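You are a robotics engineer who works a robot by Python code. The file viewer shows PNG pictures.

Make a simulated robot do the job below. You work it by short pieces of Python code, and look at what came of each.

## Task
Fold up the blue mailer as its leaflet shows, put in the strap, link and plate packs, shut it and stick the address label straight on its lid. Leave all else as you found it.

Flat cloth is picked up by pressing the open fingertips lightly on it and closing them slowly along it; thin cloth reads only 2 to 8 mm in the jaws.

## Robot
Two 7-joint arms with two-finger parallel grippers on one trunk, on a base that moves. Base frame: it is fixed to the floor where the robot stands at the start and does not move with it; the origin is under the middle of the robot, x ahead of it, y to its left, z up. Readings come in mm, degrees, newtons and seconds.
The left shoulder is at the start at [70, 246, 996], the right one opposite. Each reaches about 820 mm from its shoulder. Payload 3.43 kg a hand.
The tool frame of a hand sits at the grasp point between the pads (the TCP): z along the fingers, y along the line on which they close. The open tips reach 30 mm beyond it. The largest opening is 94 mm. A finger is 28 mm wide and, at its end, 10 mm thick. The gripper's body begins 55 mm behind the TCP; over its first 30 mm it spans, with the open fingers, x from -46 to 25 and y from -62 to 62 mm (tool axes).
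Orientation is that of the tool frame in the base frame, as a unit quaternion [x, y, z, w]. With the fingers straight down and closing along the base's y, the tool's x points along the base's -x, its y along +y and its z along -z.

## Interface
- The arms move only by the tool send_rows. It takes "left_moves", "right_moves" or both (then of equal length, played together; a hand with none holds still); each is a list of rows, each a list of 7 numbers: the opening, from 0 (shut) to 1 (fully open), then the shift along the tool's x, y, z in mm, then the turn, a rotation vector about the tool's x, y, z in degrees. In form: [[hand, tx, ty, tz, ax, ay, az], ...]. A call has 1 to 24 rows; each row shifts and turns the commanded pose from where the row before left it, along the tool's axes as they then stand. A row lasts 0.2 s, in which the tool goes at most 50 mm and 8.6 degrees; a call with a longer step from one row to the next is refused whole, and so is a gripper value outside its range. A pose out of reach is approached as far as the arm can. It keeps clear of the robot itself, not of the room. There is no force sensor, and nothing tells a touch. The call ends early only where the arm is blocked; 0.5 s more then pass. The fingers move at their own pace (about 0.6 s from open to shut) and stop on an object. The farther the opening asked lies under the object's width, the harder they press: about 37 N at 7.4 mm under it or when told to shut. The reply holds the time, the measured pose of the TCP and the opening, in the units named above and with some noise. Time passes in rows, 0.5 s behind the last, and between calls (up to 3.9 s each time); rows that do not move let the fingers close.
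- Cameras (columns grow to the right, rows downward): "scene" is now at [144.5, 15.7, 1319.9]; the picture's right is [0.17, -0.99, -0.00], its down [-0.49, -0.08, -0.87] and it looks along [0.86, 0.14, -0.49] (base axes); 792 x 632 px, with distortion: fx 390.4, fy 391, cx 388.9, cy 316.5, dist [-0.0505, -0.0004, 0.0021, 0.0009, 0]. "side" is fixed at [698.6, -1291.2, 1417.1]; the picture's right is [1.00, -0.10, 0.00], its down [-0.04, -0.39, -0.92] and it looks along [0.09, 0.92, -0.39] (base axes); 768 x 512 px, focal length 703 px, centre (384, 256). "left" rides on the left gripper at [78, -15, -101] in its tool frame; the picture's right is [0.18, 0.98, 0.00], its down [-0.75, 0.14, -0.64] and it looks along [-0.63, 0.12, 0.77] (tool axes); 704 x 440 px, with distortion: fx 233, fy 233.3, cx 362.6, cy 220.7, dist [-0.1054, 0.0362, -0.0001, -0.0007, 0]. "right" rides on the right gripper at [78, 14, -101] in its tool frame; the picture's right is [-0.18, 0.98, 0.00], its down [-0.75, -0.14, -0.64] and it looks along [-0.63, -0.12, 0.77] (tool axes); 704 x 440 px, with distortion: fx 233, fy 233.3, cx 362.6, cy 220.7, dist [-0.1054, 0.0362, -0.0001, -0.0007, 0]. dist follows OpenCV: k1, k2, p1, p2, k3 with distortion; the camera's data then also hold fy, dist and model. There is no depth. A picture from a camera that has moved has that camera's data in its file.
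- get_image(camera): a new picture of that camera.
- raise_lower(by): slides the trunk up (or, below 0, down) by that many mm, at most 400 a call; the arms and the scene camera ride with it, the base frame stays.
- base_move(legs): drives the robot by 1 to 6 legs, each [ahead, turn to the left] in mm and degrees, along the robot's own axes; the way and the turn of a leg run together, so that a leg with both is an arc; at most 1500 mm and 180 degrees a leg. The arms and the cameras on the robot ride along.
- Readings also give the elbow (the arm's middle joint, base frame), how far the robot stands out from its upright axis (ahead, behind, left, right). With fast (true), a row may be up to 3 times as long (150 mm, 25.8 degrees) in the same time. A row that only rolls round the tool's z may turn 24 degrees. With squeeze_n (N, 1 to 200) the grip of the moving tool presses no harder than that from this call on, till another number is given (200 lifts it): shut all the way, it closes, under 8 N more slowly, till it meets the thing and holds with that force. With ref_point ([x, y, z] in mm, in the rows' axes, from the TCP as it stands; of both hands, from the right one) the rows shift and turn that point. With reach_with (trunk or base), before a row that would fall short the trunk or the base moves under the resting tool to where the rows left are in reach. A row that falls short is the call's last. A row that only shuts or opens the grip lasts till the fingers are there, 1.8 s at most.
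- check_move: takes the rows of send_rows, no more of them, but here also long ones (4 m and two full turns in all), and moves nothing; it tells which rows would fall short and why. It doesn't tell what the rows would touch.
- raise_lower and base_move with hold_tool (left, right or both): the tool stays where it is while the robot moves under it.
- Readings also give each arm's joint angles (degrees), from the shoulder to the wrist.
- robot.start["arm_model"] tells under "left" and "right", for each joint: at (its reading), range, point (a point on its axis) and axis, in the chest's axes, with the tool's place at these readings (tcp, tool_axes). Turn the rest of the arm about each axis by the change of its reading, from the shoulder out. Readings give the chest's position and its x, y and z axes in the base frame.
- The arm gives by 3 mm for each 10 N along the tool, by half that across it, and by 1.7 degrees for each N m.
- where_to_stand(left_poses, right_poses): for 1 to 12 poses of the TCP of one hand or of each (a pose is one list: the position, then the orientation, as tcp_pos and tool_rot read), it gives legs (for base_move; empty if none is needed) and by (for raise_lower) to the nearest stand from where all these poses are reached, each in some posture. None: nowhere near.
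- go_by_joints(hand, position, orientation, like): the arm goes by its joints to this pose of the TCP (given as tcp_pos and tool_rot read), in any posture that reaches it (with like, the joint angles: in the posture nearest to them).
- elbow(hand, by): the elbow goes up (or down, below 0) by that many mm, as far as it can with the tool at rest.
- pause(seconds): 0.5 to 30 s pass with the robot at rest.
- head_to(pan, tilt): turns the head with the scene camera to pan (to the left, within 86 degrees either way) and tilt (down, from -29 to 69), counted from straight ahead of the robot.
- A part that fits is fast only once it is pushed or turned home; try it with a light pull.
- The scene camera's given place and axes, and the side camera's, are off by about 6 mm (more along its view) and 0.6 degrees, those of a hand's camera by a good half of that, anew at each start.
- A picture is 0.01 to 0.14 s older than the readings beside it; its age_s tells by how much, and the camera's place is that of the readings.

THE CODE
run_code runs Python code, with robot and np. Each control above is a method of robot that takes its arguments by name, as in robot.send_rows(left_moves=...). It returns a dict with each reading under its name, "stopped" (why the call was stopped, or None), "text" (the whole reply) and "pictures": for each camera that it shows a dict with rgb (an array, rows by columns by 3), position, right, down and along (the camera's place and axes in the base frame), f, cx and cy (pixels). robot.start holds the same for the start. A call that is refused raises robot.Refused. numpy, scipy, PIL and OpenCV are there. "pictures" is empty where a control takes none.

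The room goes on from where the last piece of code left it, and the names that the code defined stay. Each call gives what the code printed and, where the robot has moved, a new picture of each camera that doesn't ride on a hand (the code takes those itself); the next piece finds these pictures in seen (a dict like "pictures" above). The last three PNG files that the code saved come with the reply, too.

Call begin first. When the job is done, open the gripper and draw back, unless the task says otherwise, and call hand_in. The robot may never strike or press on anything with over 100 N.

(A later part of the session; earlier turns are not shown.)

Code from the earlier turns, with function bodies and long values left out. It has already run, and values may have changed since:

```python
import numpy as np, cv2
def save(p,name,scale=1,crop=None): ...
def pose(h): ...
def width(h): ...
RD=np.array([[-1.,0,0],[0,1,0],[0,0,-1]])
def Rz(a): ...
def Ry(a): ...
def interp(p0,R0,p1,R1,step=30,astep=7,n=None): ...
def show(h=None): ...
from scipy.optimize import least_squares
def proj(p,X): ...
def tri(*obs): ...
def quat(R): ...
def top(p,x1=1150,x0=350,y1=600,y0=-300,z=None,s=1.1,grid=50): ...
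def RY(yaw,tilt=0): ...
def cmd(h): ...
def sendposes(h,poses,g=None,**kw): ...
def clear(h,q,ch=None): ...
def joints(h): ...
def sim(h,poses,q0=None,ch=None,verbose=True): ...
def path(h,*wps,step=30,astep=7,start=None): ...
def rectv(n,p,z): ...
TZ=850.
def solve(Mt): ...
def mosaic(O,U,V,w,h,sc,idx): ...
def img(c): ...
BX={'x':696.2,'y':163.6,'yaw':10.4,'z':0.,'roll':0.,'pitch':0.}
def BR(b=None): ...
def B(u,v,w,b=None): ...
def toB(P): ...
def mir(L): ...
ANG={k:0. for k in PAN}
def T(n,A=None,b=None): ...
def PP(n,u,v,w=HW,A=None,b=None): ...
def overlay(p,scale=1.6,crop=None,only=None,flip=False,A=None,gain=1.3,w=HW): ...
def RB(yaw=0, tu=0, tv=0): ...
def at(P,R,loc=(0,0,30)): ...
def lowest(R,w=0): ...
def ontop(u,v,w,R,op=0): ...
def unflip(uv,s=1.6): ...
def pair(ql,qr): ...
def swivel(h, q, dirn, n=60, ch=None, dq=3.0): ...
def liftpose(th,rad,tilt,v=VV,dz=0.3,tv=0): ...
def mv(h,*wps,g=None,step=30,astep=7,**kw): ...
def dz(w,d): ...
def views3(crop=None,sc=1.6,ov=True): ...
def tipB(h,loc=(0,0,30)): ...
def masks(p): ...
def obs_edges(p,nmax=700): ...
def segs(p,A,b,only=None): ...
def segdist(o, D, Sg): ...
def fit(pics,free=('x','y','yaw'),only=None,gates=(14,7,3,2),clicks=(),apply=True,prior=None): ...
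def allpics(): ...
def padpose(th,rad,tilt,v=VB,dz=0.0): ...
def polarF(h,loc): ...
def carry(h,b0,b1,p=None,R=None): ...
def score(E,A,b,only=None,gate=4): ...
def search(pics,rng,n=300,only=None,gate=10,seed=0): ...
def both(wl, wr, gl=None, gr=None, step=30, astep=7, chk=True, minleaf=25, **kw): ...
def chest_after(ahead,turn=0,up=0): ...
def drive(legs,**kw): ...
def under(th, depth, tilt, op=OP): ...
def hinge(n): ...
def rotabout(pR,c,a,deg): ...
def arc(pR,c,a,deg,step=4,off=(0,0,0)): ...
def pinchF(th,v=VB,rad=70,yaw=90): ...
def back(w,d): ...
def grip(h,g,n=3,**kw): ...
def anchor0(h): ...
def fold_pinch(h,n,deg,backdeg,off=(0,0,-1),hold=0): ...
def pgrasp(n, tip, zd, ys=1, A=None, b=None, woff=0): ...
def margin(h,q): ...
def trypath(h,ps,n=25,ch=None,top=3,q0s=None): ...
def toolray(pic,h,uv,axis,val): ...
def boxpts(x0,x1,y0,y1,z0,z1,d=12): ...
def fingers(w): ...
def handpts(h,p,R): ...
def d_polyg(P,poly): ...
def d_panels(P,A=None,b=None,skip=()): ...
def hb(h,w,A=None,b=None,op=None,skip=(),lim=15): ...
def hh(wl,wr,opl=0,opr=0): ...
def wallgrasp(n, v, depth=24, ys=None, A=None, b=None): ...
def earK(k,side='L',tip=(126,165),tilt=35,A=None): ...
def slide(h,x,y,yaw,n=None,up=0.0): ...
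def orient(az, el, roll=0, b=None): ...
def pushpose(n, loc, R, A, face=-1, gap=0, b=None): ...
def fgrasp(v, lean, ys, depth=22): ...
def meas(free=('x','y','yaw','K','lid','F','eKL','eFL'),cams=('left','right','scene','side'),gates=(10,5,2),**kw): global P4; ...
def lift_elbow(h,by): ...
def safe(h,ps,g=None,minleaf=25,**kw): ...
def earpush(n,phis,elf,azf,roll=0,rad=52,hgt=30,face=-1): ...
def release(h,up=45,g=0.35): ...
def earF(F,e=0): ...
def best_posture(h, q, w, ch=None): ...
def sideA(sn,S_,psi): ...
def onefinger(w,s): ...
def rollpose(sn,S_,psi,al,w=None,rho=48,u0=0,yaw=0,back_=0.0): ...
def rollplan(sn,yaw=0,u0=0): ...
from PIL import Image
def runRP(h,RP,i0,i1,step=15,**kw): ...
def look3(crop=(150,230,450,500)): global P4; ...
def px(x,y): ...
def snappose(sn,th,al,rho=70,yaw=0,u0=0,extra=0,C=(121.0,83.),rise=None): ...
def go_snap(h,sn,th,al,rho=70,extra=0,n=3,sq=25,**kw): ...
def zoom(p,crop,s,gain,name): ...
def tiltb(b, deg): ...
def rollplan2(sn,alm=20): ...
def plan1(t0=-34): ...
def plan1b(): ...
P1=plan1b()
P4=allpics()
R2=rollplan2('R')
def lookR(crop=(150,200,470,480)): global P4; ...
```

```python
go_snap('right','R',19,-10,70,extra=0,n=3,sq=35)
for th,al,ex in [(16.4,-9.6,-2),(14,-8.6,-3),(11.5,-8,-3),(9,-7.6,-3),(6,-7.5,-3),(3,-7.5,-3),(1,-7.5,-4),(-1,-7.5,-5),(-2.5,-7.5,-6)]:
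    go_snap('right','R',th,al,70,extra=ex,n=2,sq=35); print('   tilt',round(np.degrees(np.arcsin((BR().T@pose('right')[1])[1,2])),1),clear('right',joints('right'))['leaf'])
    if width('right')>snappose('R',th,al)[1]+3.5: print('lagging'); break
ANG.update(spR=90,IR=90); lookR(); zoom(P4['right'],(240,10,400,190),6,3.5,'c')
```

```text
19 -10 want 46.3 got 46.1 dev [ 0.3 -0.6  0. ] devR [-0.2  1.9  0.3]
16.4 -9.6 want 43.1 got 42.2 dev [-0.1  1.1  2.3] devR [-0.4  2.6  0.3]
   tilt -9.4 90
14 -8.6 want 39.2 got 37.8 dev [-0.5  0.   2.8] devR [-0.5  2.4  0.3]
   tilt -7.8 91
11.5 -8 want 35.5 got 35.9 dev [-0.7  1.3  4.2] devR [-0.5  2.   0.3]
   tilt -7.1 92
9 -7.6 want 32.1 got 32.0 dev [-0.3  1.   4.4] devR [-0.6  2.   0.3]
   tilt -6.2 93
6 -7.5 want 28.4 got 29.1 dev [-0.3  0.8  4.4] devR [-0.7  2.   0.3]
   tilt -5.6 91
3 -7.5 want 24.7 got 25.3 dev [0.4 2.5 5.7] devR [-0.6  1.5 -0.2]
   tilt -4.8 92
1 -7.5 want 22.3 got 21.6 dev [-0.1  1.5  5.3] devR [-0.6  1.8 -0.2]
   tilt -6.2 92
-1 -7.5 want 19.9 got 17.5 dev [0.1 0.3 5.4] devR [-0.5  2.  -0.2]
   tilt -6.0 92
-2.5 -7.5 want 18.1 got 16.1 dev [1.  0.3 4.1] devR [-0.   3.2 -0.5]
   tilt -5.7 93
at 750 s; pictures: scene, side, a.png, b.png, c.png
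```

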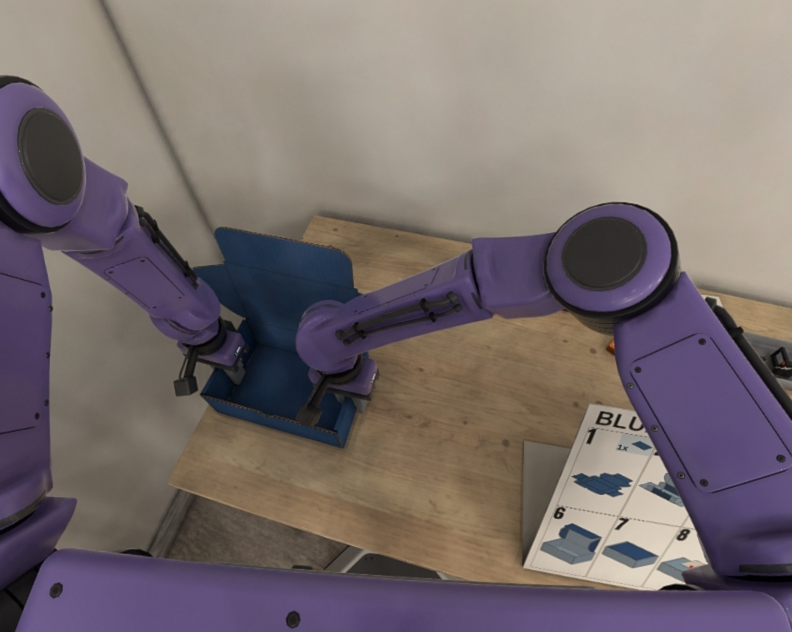

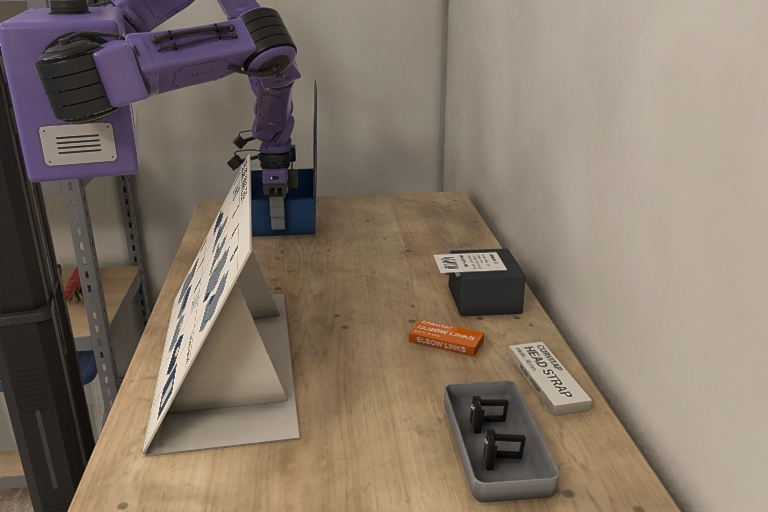

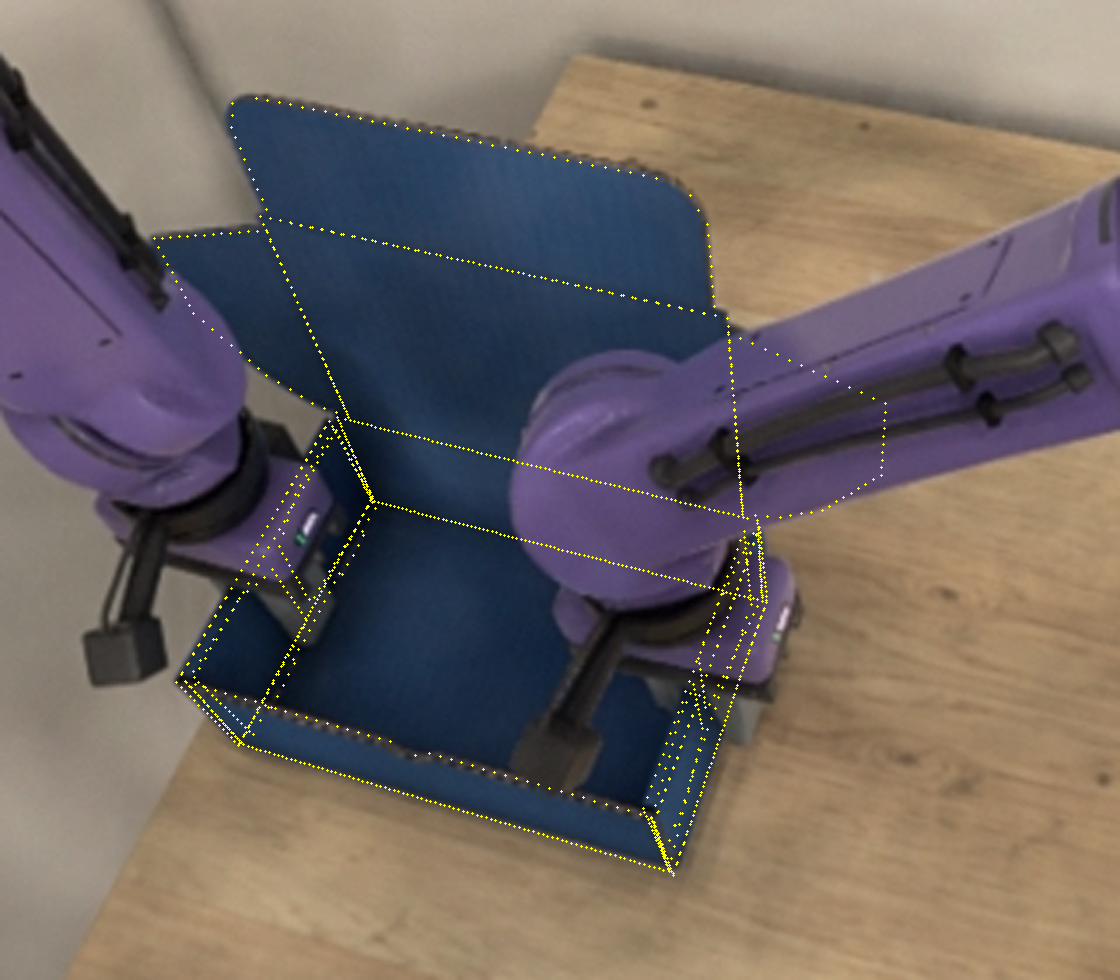

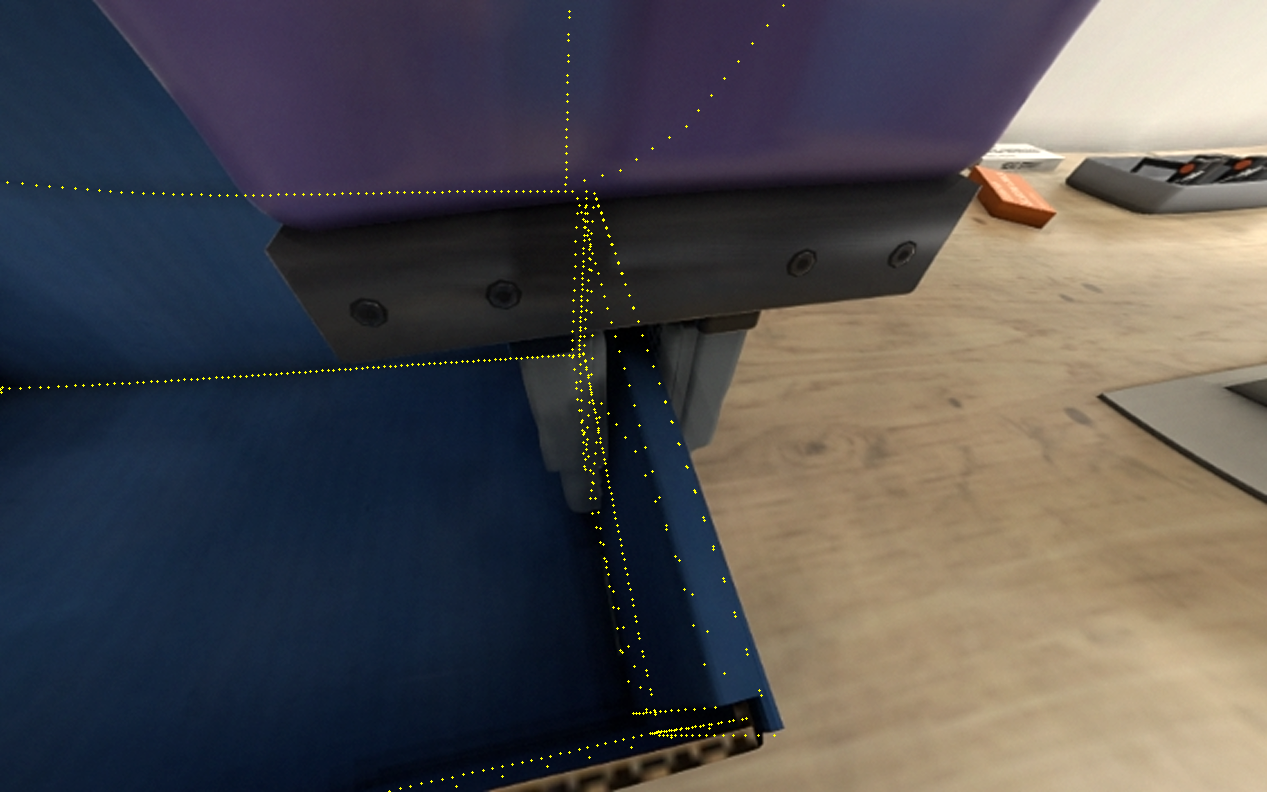

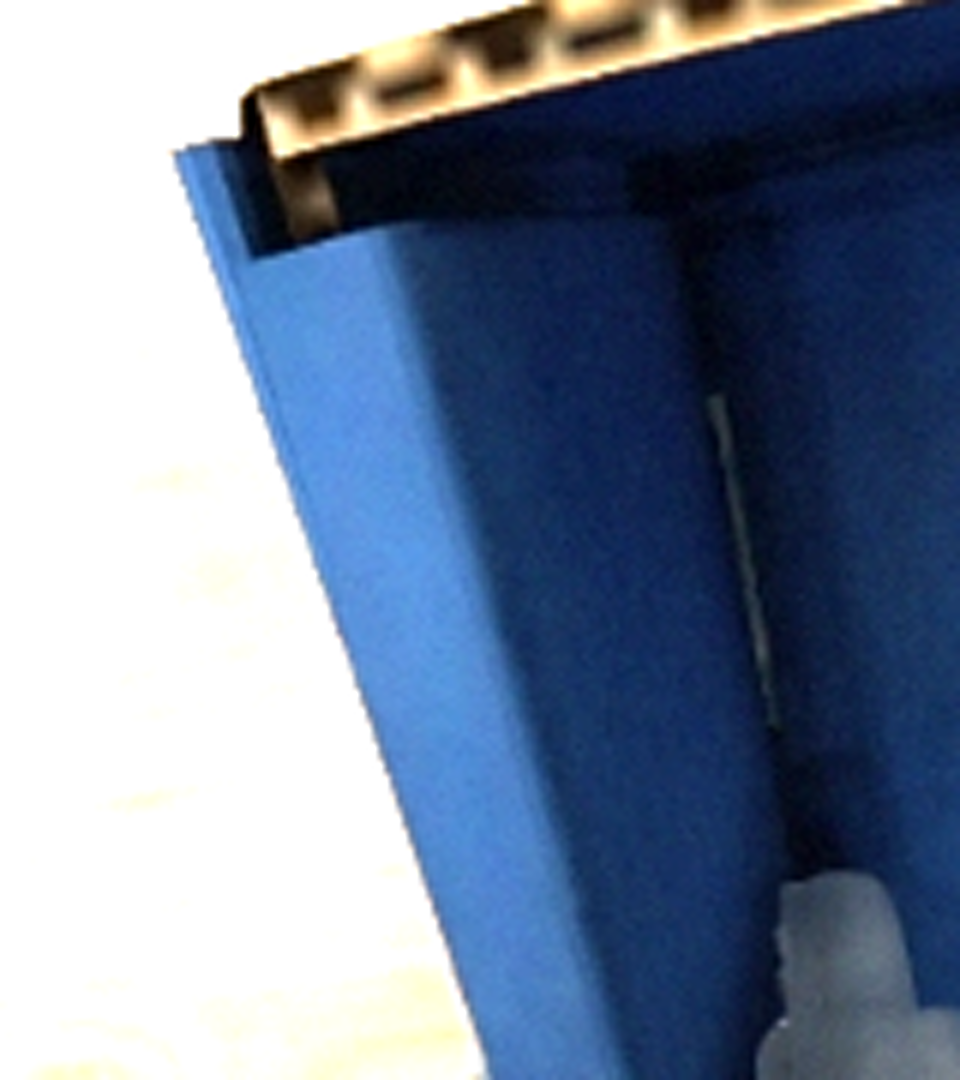

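```python
w=(B(0,-115,48),RB(0,0,-3))
ps=interp(*cmd('right'),*w,n=4); sendposes('right',ps,list(np.array([16,21,26,32])/94)); grip('right',36/94,n=2)
mv('right',(B(0,-115,135),RB(0,0,0)),g=40/94)
grip('left',[16/94,22/94,30/94,36/94],n=4); p,R=cmd('left'); mv('left',(p+[0,0,92],R),g=36/94)
mv('right',(B(-20,-70,135),RB(0,0,0)),g=60/94)
P4=allpics(); show()
fit([P4[c] for c in ('left','right','scene')],free=('x','y','yaw','F','K','lid','SL','SR'),gates=(8,4,2))
zoom(P4['right'],(150,20,640,300),2.6,3.0,'a'); zoom(P4['left'],(60,20,480,300),2.8,3.0,'b')
```

```text
left [608.3 398.3 986. ] z [0.0, 0.01, -1.0] y [-0.0, 1.0, 0.01] w 36.1 J [142, 0, -12, 117, 23, -30, -27] elb [461.9, 301.5, 1464.4]
right [594.4 212.2 987.9] z [-0.0, -0.0, -1.0] y [0.0, 1.0, -0.0] w 60.3 J [110, -13, 61, 85, -44, -71, 118] elb [610.5, -85.1, 1330.2]
t 757.1 chest [250.5, -1.8, 1250.6] base [250.7, -1.6, 12.0]
fit {'x': (617.0, 0.1), 'y': (281.6, 0.1), 'yaw': (-0.3, 0.0), 'F': (89.4, 0.1), 'K': (87.0, 0.1), 'lid': (0.2, 0.2), 'SL': (90.4, 0.1), 'SR': (88.5, 0.1)} n [(592, 700), (581, 700), (457, 700)] rms 0.6
at 757 s; pictures: scene, side, a.png, b.png
```

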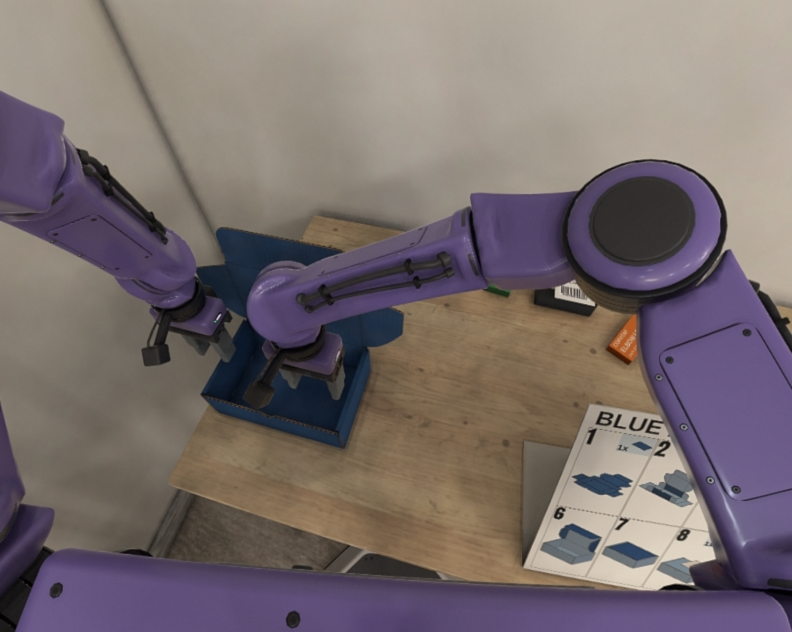

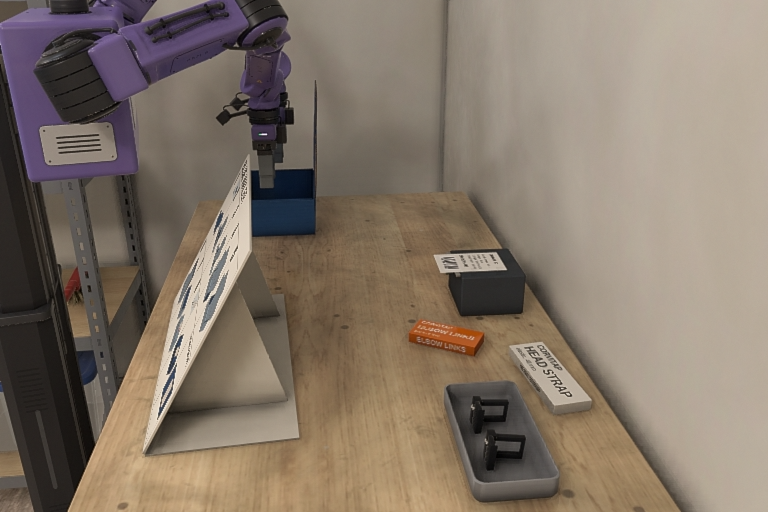

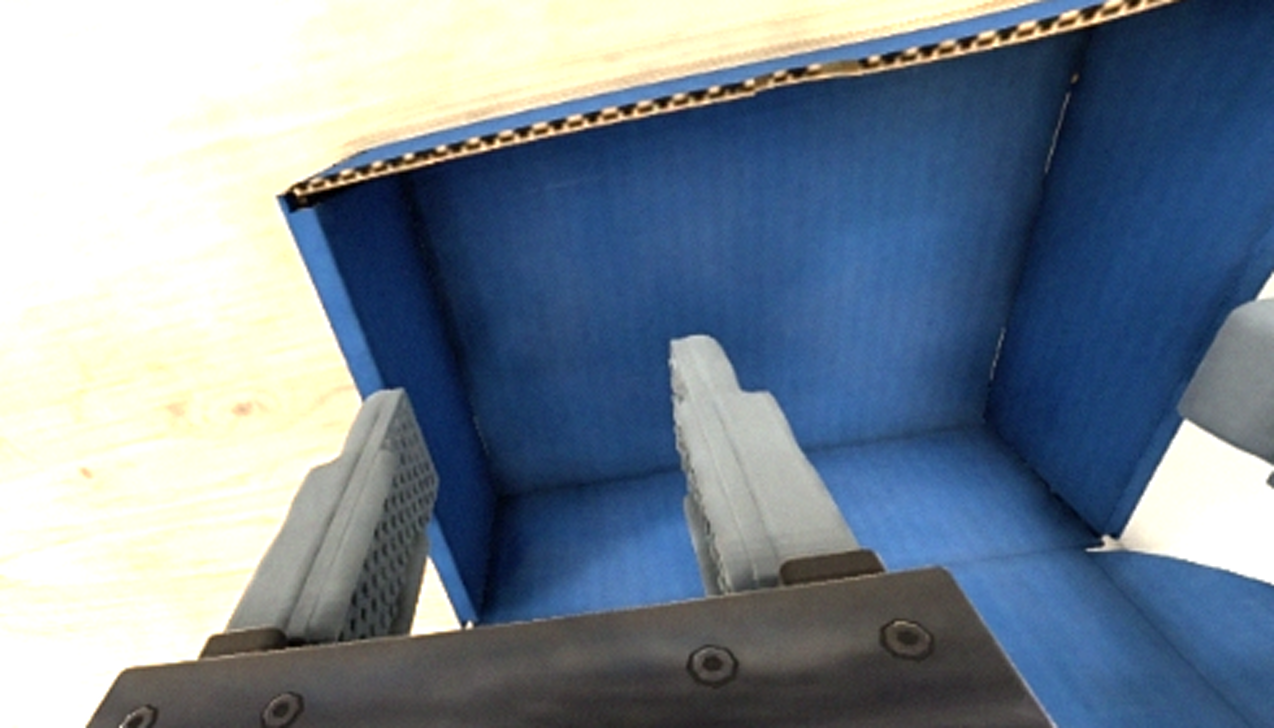

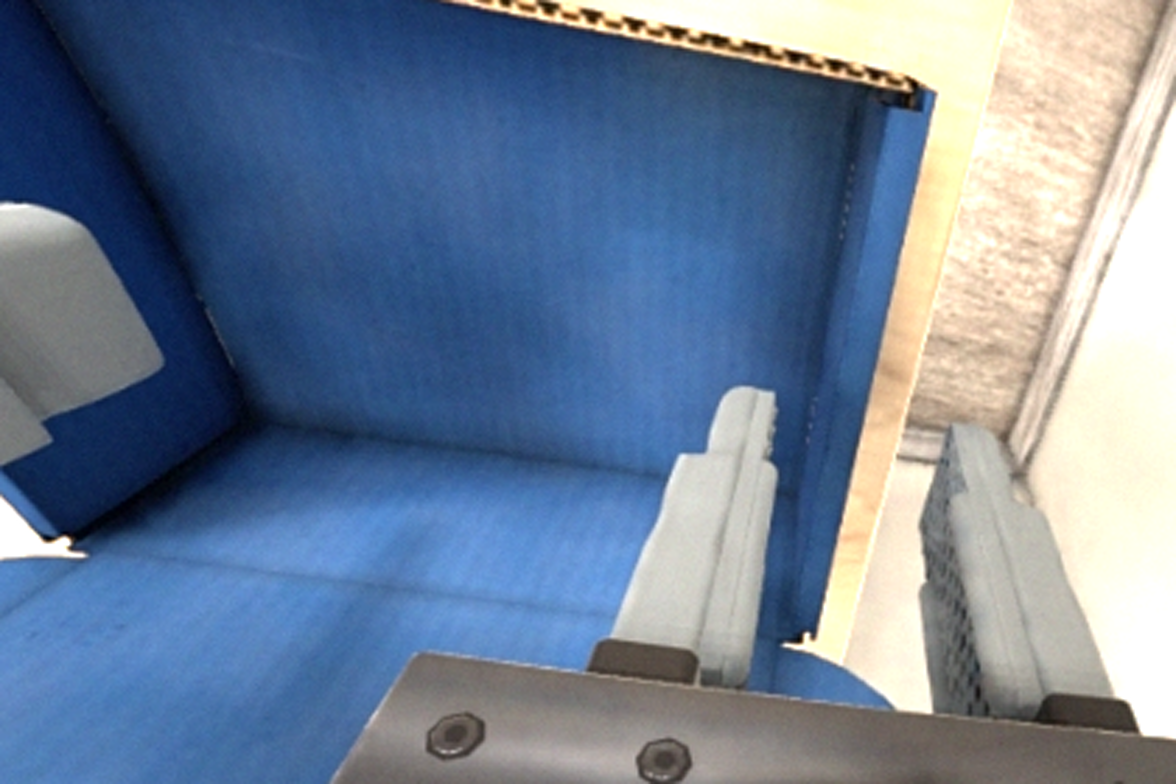

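```python
zoom(P4['right'],(510,30,590,190),7,3.5,'a'); zoom(P4['left'],(70,30,170,180),7,4.5,'b')
```

```text
at 757 s; pictures: a.png, b.png
```

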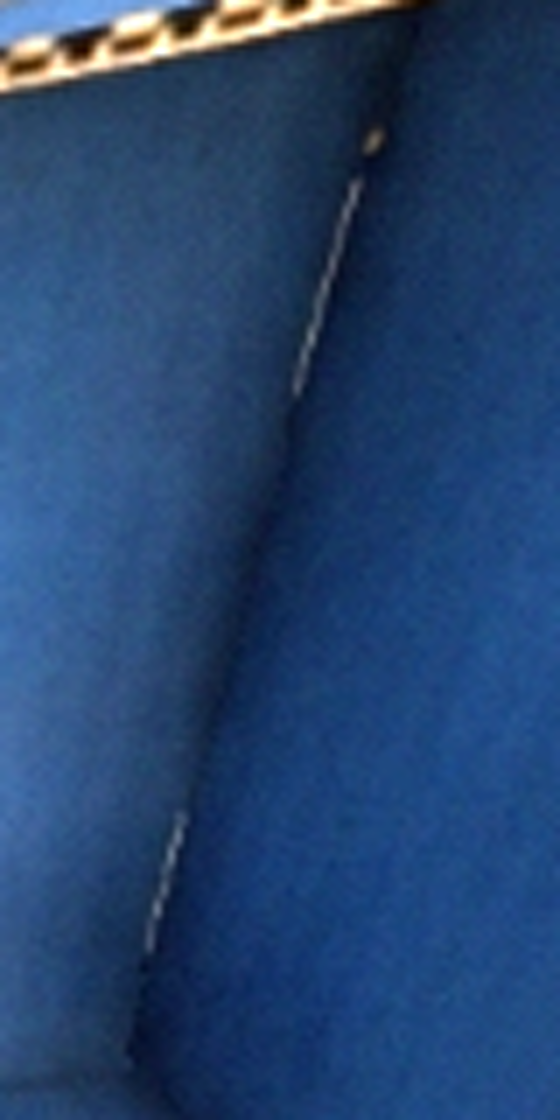

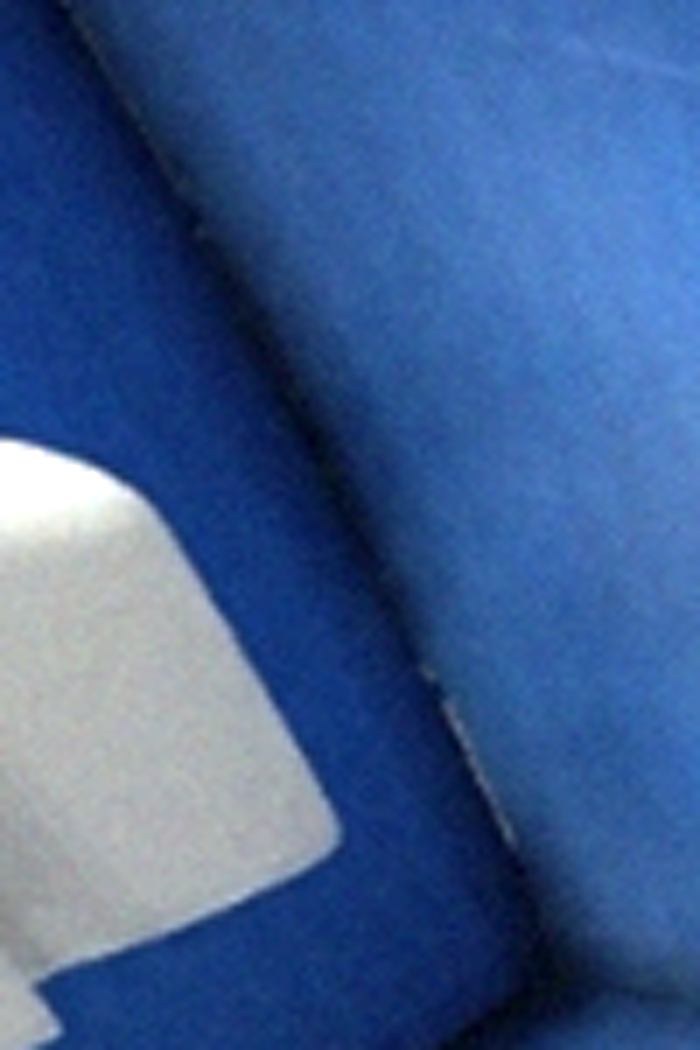

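```python
p,R=cmd('left'); mv('left',(p+[-30,20,40],R),g=0.4)
ps=path('right',([600,90,1030],RY(0)),([700,-10,1080],RY(0)),([810,-150,1080],RY(0)),([820,-300,1080],RY(-10)))
print([hb('right',w,op=60,lim=30) for w in ps[:8]]); sim('right',ps)
safe('right',ps[:-6],g=1.0); PA=img('right'); safe('right',ps[-6:],g=1.0); PB=img('right'); show()
Image.fromarray(top(PA,1120,720,100,-600,z=TZ+25,s=1.8)).save('a.png'); Image.fromarray(top(PB,1120,720,50,-650,z=TZ+25,s=1.8)).save('b.png')
save(PB['rgb'][::-1,::-1],'c',1.8)
```

```text
[{}, {}, {}, {}, {}, {}, {}, {}]
sim right err 0.0 q [131, 69, 44, 98, -47, -97, 74] {}
left [ 578.6  418.4 1027.1] z [-0.0, 0.0, -1.0] y [-0.0, 1.0, 0.0] w 37.3 J [151, 2, -16, 122, 21, -34, -29] elb [422.5, 303.0, 1493.0]
right [ 822.4 -300.4 1079.7] z [-0.01, -0.0, -1.0] y [0.17, 0.98, -0.0] w 94.0 J [129, 69, 46, 97, -48, -98, 74] elb [532.2, -461.4, 1315.7]
t 764.2 chest [249.8, -1.9, 1251.3] base [250.7, -1.6, 12.0]
at 764 s; pictures: scene, side, a.png, b.png, c.png
```

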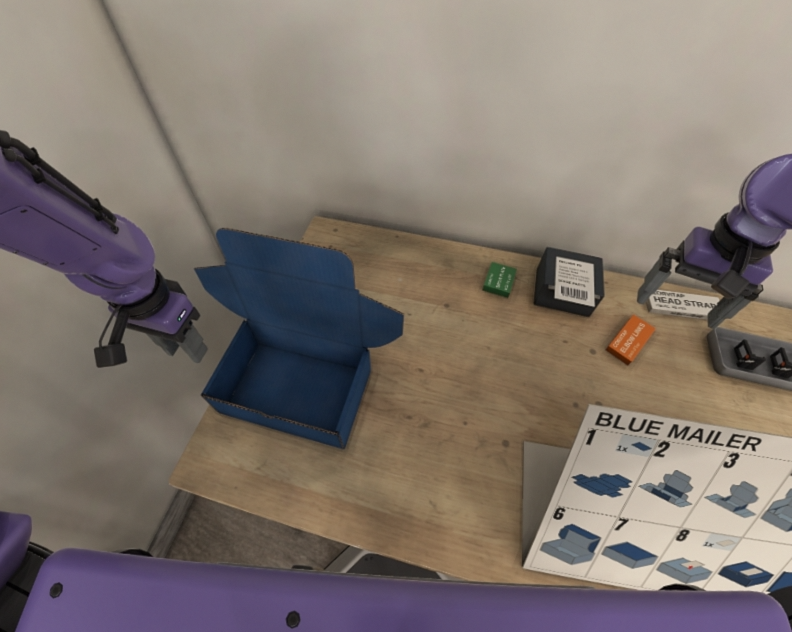

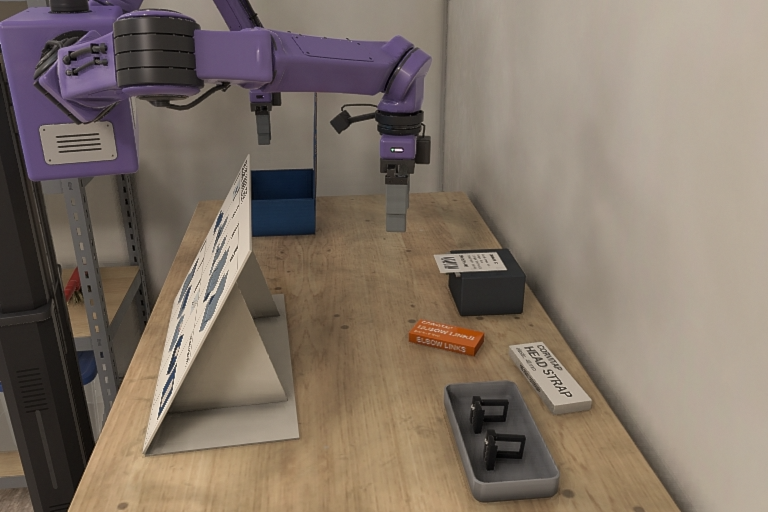

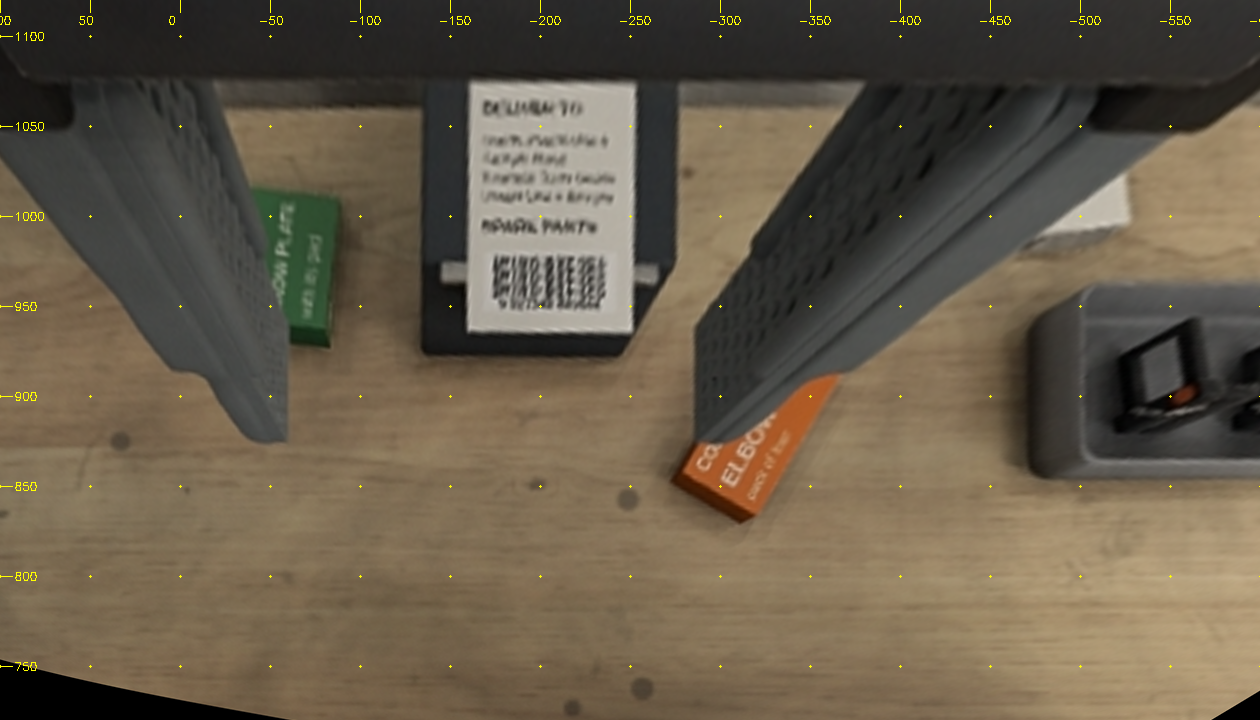

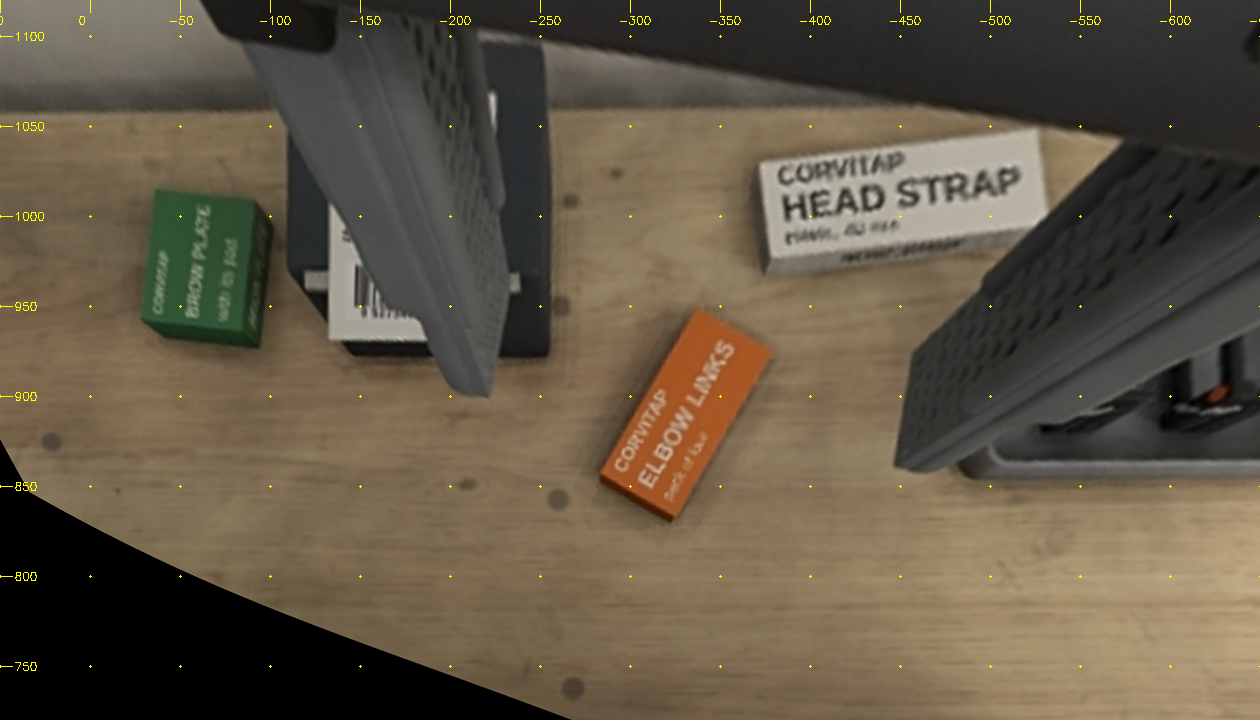

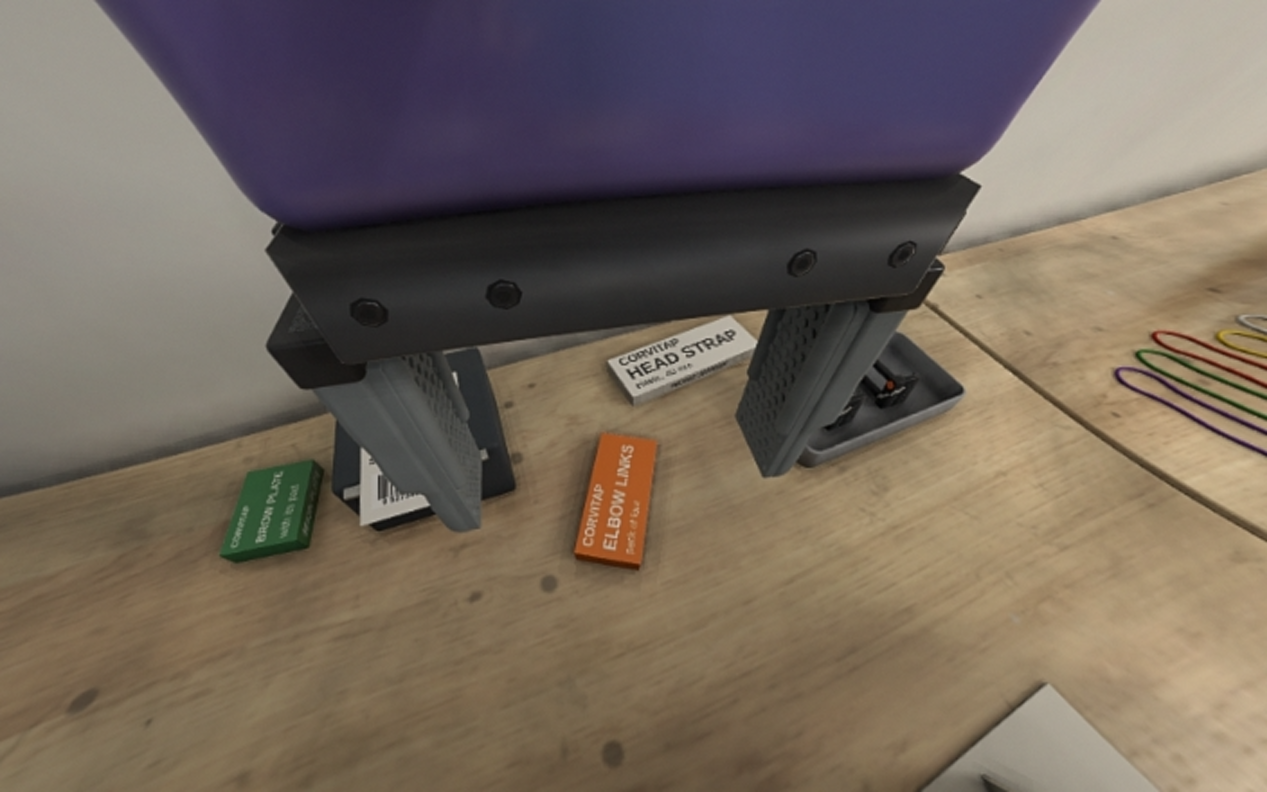

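```python
PS=img('side'); PC=img('scene')
zoom(PS,(400,240,600,420),6,1.0,'a'); zoom(PC,(470,235,740,375),4.6,1.0,'b')
Image.fromarray(cv2.resize(np.ascontiguousarray(PB['rgb'][::-1,::-1][160:330,110:440]),None,fx=3.8,fy=3.8,interpolation=cv2.INTER_CUBIC)).save('c.png')
```

```text
at 764 s; pictures: a.png, b.png, c.png
```

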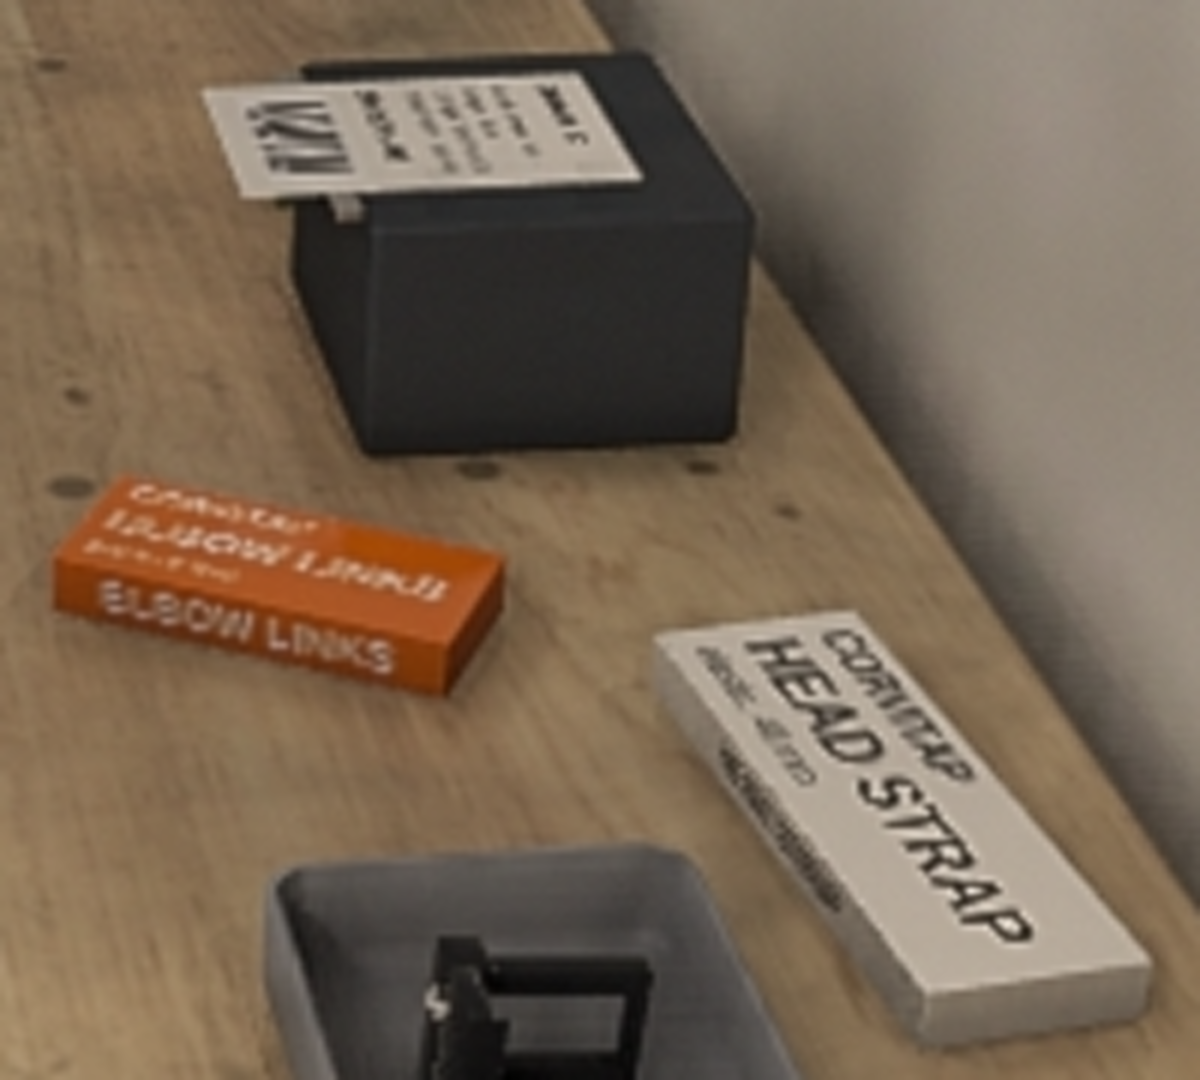

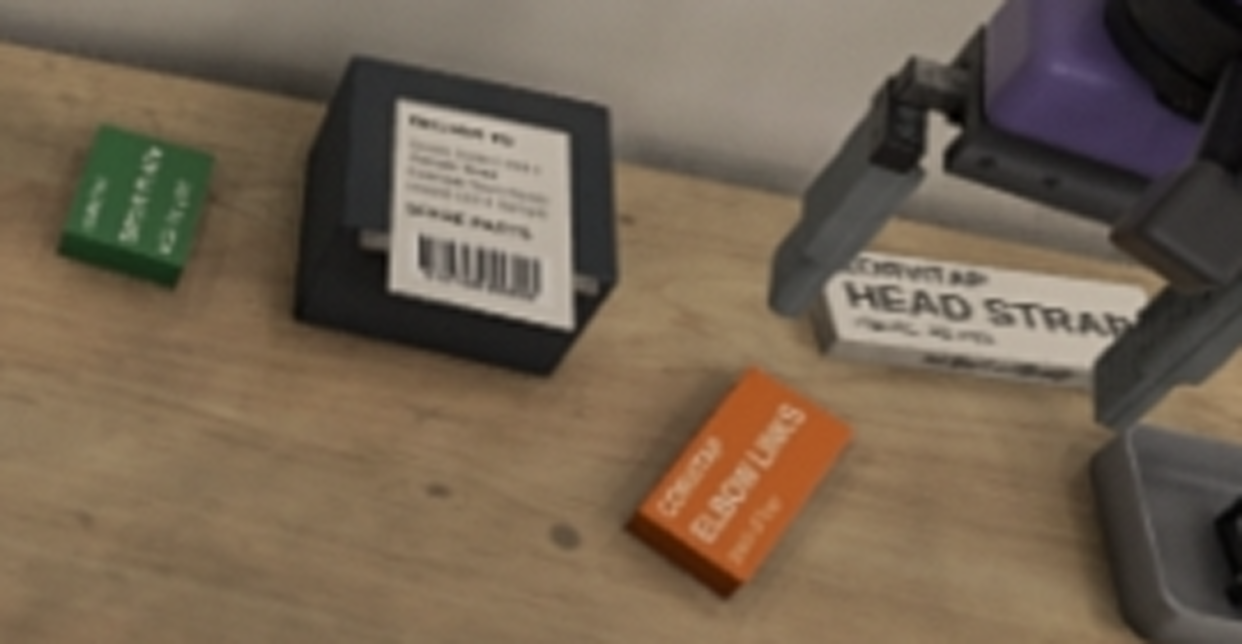

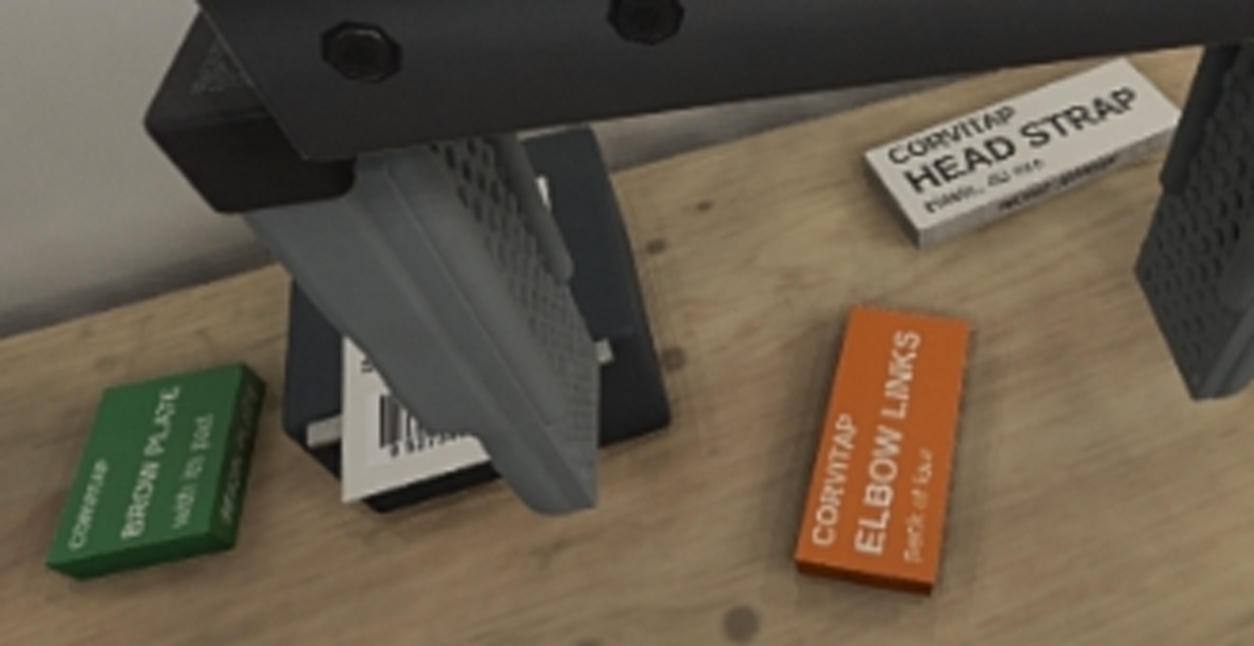

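```python
sS=lambda x,y:(PS,np.array([400+(x+.5)/6-.5,240+(y+.5)/6-.5]))
sC=lambda x,y:(PC,np.array([470+(x+.5)/4.6-.5,235+(y+.5)/4.6-.5]))
sB=lambda x,y:(PB,np.array([703-(110+(x+.5)/3.8-.5),439-(160+(y+.5)/3.8-.5)]))
def cub(x,c): return np.array([x[0],x[1],TZ])+Rz(x[2])@np.array([c[0]*x[3]/2,c[1]*x[4]/2,c[2]*x[5]])
def fitcub(x0,obs):
    f=lambda x: np.concatenate([proj(o[0],cub(x,c))[0]-o[1] for c,o in obs])
    s=least_squares(f,x0); print(np.round(s.x,1),'rms',round(np.sqrt(np.mean(s.fun**2)),2)); return s.x
PK={}
PK['orange']=fitcub([893,-333,-30,108,48,18],[((1,1,1),sB(851,305)),((1,-1,1),sB(971,320)),((-1,-1,1),sB(935,583)),((-1,1,1),sB(796,561)),
  ((-1,1,1),sS(120,475)),((1,1,1),sS(505,555)),((1,-1,1),sS(447,645)),((-1,-1,1),sS(53,558)),((-1,-1,0),sS(54,608)),((1,-1,0),sS(445,697)),
  ((1,1,1),sC(752,366)),((1,-1,1),sC(854,428)),((-1,-1,1),sC(743,582)),((-1,1,1),sC(636,510)),((-1,1,0),sC(627,526)),((-1,-1,0),sC(727,600))])
PK['green']=fitcub([982,-54,-6,73,57,17],[((1,1,1),sB(105,388)),((1,-1,1),sB(245,362)),((-1,-1,1),sB(212,531)),((-1,1,1),sB(47,564)),((-1,1,0),sB(76,580)),((-1,-1,0),sB(233,547)),((1,-1,0),sB(266,384)),
  ((1,1,1),sC(103,124)),((1,-1,1),sC(216,155)),((-1,-1,1),sC(183,263)),((-1,1,1),sC(62,229)),((-1,1,0),sC(59,253)),((-1,-1,0),sC(177,289))])
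PK['white']=fitcub([1015,-455,-83,160,52,18],[((-1,1,1),sB(864,153)),((1,1,1),sB(1125,57)),((-1,-1,1),sB(920,230)),((-1,-1,0),sB(921,248)),
  ((-1,-1,1),sS(655,634)),((-1,1,1),sS(855,611)),((1,1,1),sS(1150,966)),((1,-1,1),sS(926,993)),((1,-1,0),sS(922,1046)),((1,1,0),sS(1143,1018)),((1,1,1),sC(1143,287)),((-1,-1,1),sC(836,338)),((-1,-1,0),sC(826,358))])
LB=[tri(sS(202,89),sC(388,290),sB(342,502)),tri(sS(242,198),sC(574,331)),tri(sS(643,180),sC(571,133),sB(546,177)),tri(sS(581,72),sC(396,99))]
for l in LB: print(np.round(l[0],1),l[1])
for nm,o in [('top FR',(sS(374,228),sC(618,280))),('top BR',(sS(753,208),sC(610,106),sB(590,126))),('top BL',(sS(648,53),sC(352,57))),('bot FR',(sS(365,453),sC(550,375),sB(669,426)))]: print(nm,tri(*o))
```

```text
[ 895.5 -332.   -30.1  108.5   48.9   19.3] rms 1.04
[982.1 -55.   -6.7  73.8  58.1  18.1] rms 0.88
[1020.6 -455.8  -82.8  156.5   53.6   18.4] rms 1.0
[ 902.4 -155.6  928. ] [0.1, 0.8, 1.4]
[ 901.8 -232.3  928.3] [0.6, 0.5]
[1015.3 -233.7  929. ] [0.1, 1.2, 1.6]
[1017.2 -155.3  929.4] [0.2, 0.2]
top FR (array([ 935.6, -252.2,  927.2]), [0.9, 0.8])
top BR (array([1040.8, -253.6,  927.2]), [0.7, 1.0, 2.1])
top BL (array([1043.1, -135.4,  926.1]), [0.1, 0.1])
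bot FR (array([ 934.7, -252.3,  856.1]), [0.3, 1.0, 1.6])
at 764 s; pictures: none, as the robot has not moved
```

```python
def pkgrasp(n,off=0,tilt=0,flip=False,tipw=3.5):
    x=PK[n]; a=Rz(x[2])[:,0]   # long axis
    R=Rz(x[2])@Ry(-tilt)@(Rz(180) if flip else np.eye(3))@RD   # tips lean toward +long axis by tilt; camera toward -long axis
    P=np.array([x[0],x[1],TZ+tipw+14*abs(np.sin(np.radians(tilt)))])+a*off
    return (P-R[:,2]*30,R)
for ah,tn in [(100,0),(100,8),(115,8),(115,15),(90,15)]:
    ch=chest_after(ah,tn); print('--',ah,tn)
    for n,off,tilt in [('white',-20,25),('white',-30,32),('orange',0,10),('green',0,15)]:
        w=pkgrasp(n,off,tilt); ps=[dz(w,100),dz(w,50),w]
        o=trypath('right',ps,n=10,ch=ch,top=1)
        print(n,off,tilt,[(round(s),np.round(q1).astype(int).tolist(),W) for s,q0,q1,W in o])
w=pkgrasp('white',-20,25)
r=robot.where_to_stand(right_poses=[list(map(float,w[0]))+quat(w[1])]); print(r['text'])
```

```text
-- 100 0
white -20 25 [(32, [97, 38, 20, 51, -50, -60, 119], {'leaf': 64, 'wallB': 21, 'disp': -5})]
white -30 32 [(33, [98, 34, 18, 55, -57, -62, 130], {'leaf': 66, 'wallB': 24, 'table': 55, 'disp': -24})]
orange 0 10 [(36, [109, 74, 38, 100, -86, -61, 90], {'disp': 0})]
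green 0 15 [(40, [103, 20, 35, 80, -69, -46, 87], {'disp': 17})]
-- 100 8
white -20 25 [(36, [106, 52, 15, 62, 92, 57, -87], {'wallB': 21, 'disp': -5})]
white -30 32 [(34, [104, 52, 21, 65, -71, -64, 137], {'leaf': 69, 'wallB': 24, 'table': 55, 'disp': -25})]
orange 0 10 [(27, [62, 93, 87, 106, -91, -66, 89], {'leaf': 54, 'disp': 0})]
green 0 15 [(40, [109, 31, 29, 90, -76, -43, 93], {'disp': 17})]
-- 115 8
white -20 25 [(36, [110, 52, 10, 67, 91, 55, -84], {'wallB': 21, 'disp': -5})]
white -30 32 [(36, [107, 54, 18, 70, 73, 63, -75], {'wallB': 24, 'table': 55, 'disp': -25})]
orange 0 10 [(28, [60, 95, 88, 109, -92, -65, 90], {'leaf': 60, 'disp': 0})]
green 0 15 [(38, [111, 32, 28, 94, -79, -43, 97], {'disp': 17})]
-- 115 15
white -20 25 [(28, [117, 74, 17, 73, -77, -65, 131], {'leaf': 56, 'wallB': 21, 'disp': -5})]
white -30 32 [(29, [115, 71, 18, 76, -83, -69, 142], {'leaf': 61, 'wallB': 24, 'table': 55, 'disp': -25})]
orange 0 10 [(24, [47, 106, 94, 112, -92, -55, 88], {'disp': 0})]
green 0 15 [(36, [116, 43, 22, 101, -87, -44, 103], {'disp': 17})]
-- 90 15
white -20 25 [(33, [108, 69, 23, 65, -71, -64, 127], {'leaf': 66, 'wallB': 21, 'disp': -5})]
white -30 32 [(33, [112, 53, 1, 69, 88, 54, -75], {'wallB': 24, 'table': 55, 'disp': -25})]
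orange 0 10 [(29, [50, 102, 94, 108, -90, -58, 87], {'disp': 0})]
green 0 15 [(38, [113, 41, 24, 95, -81, -43, 96], {'disp': 17})]
legs: [[150.0, 0.0]]
by: -200.0
at 764 s; pictures: scene, side
```

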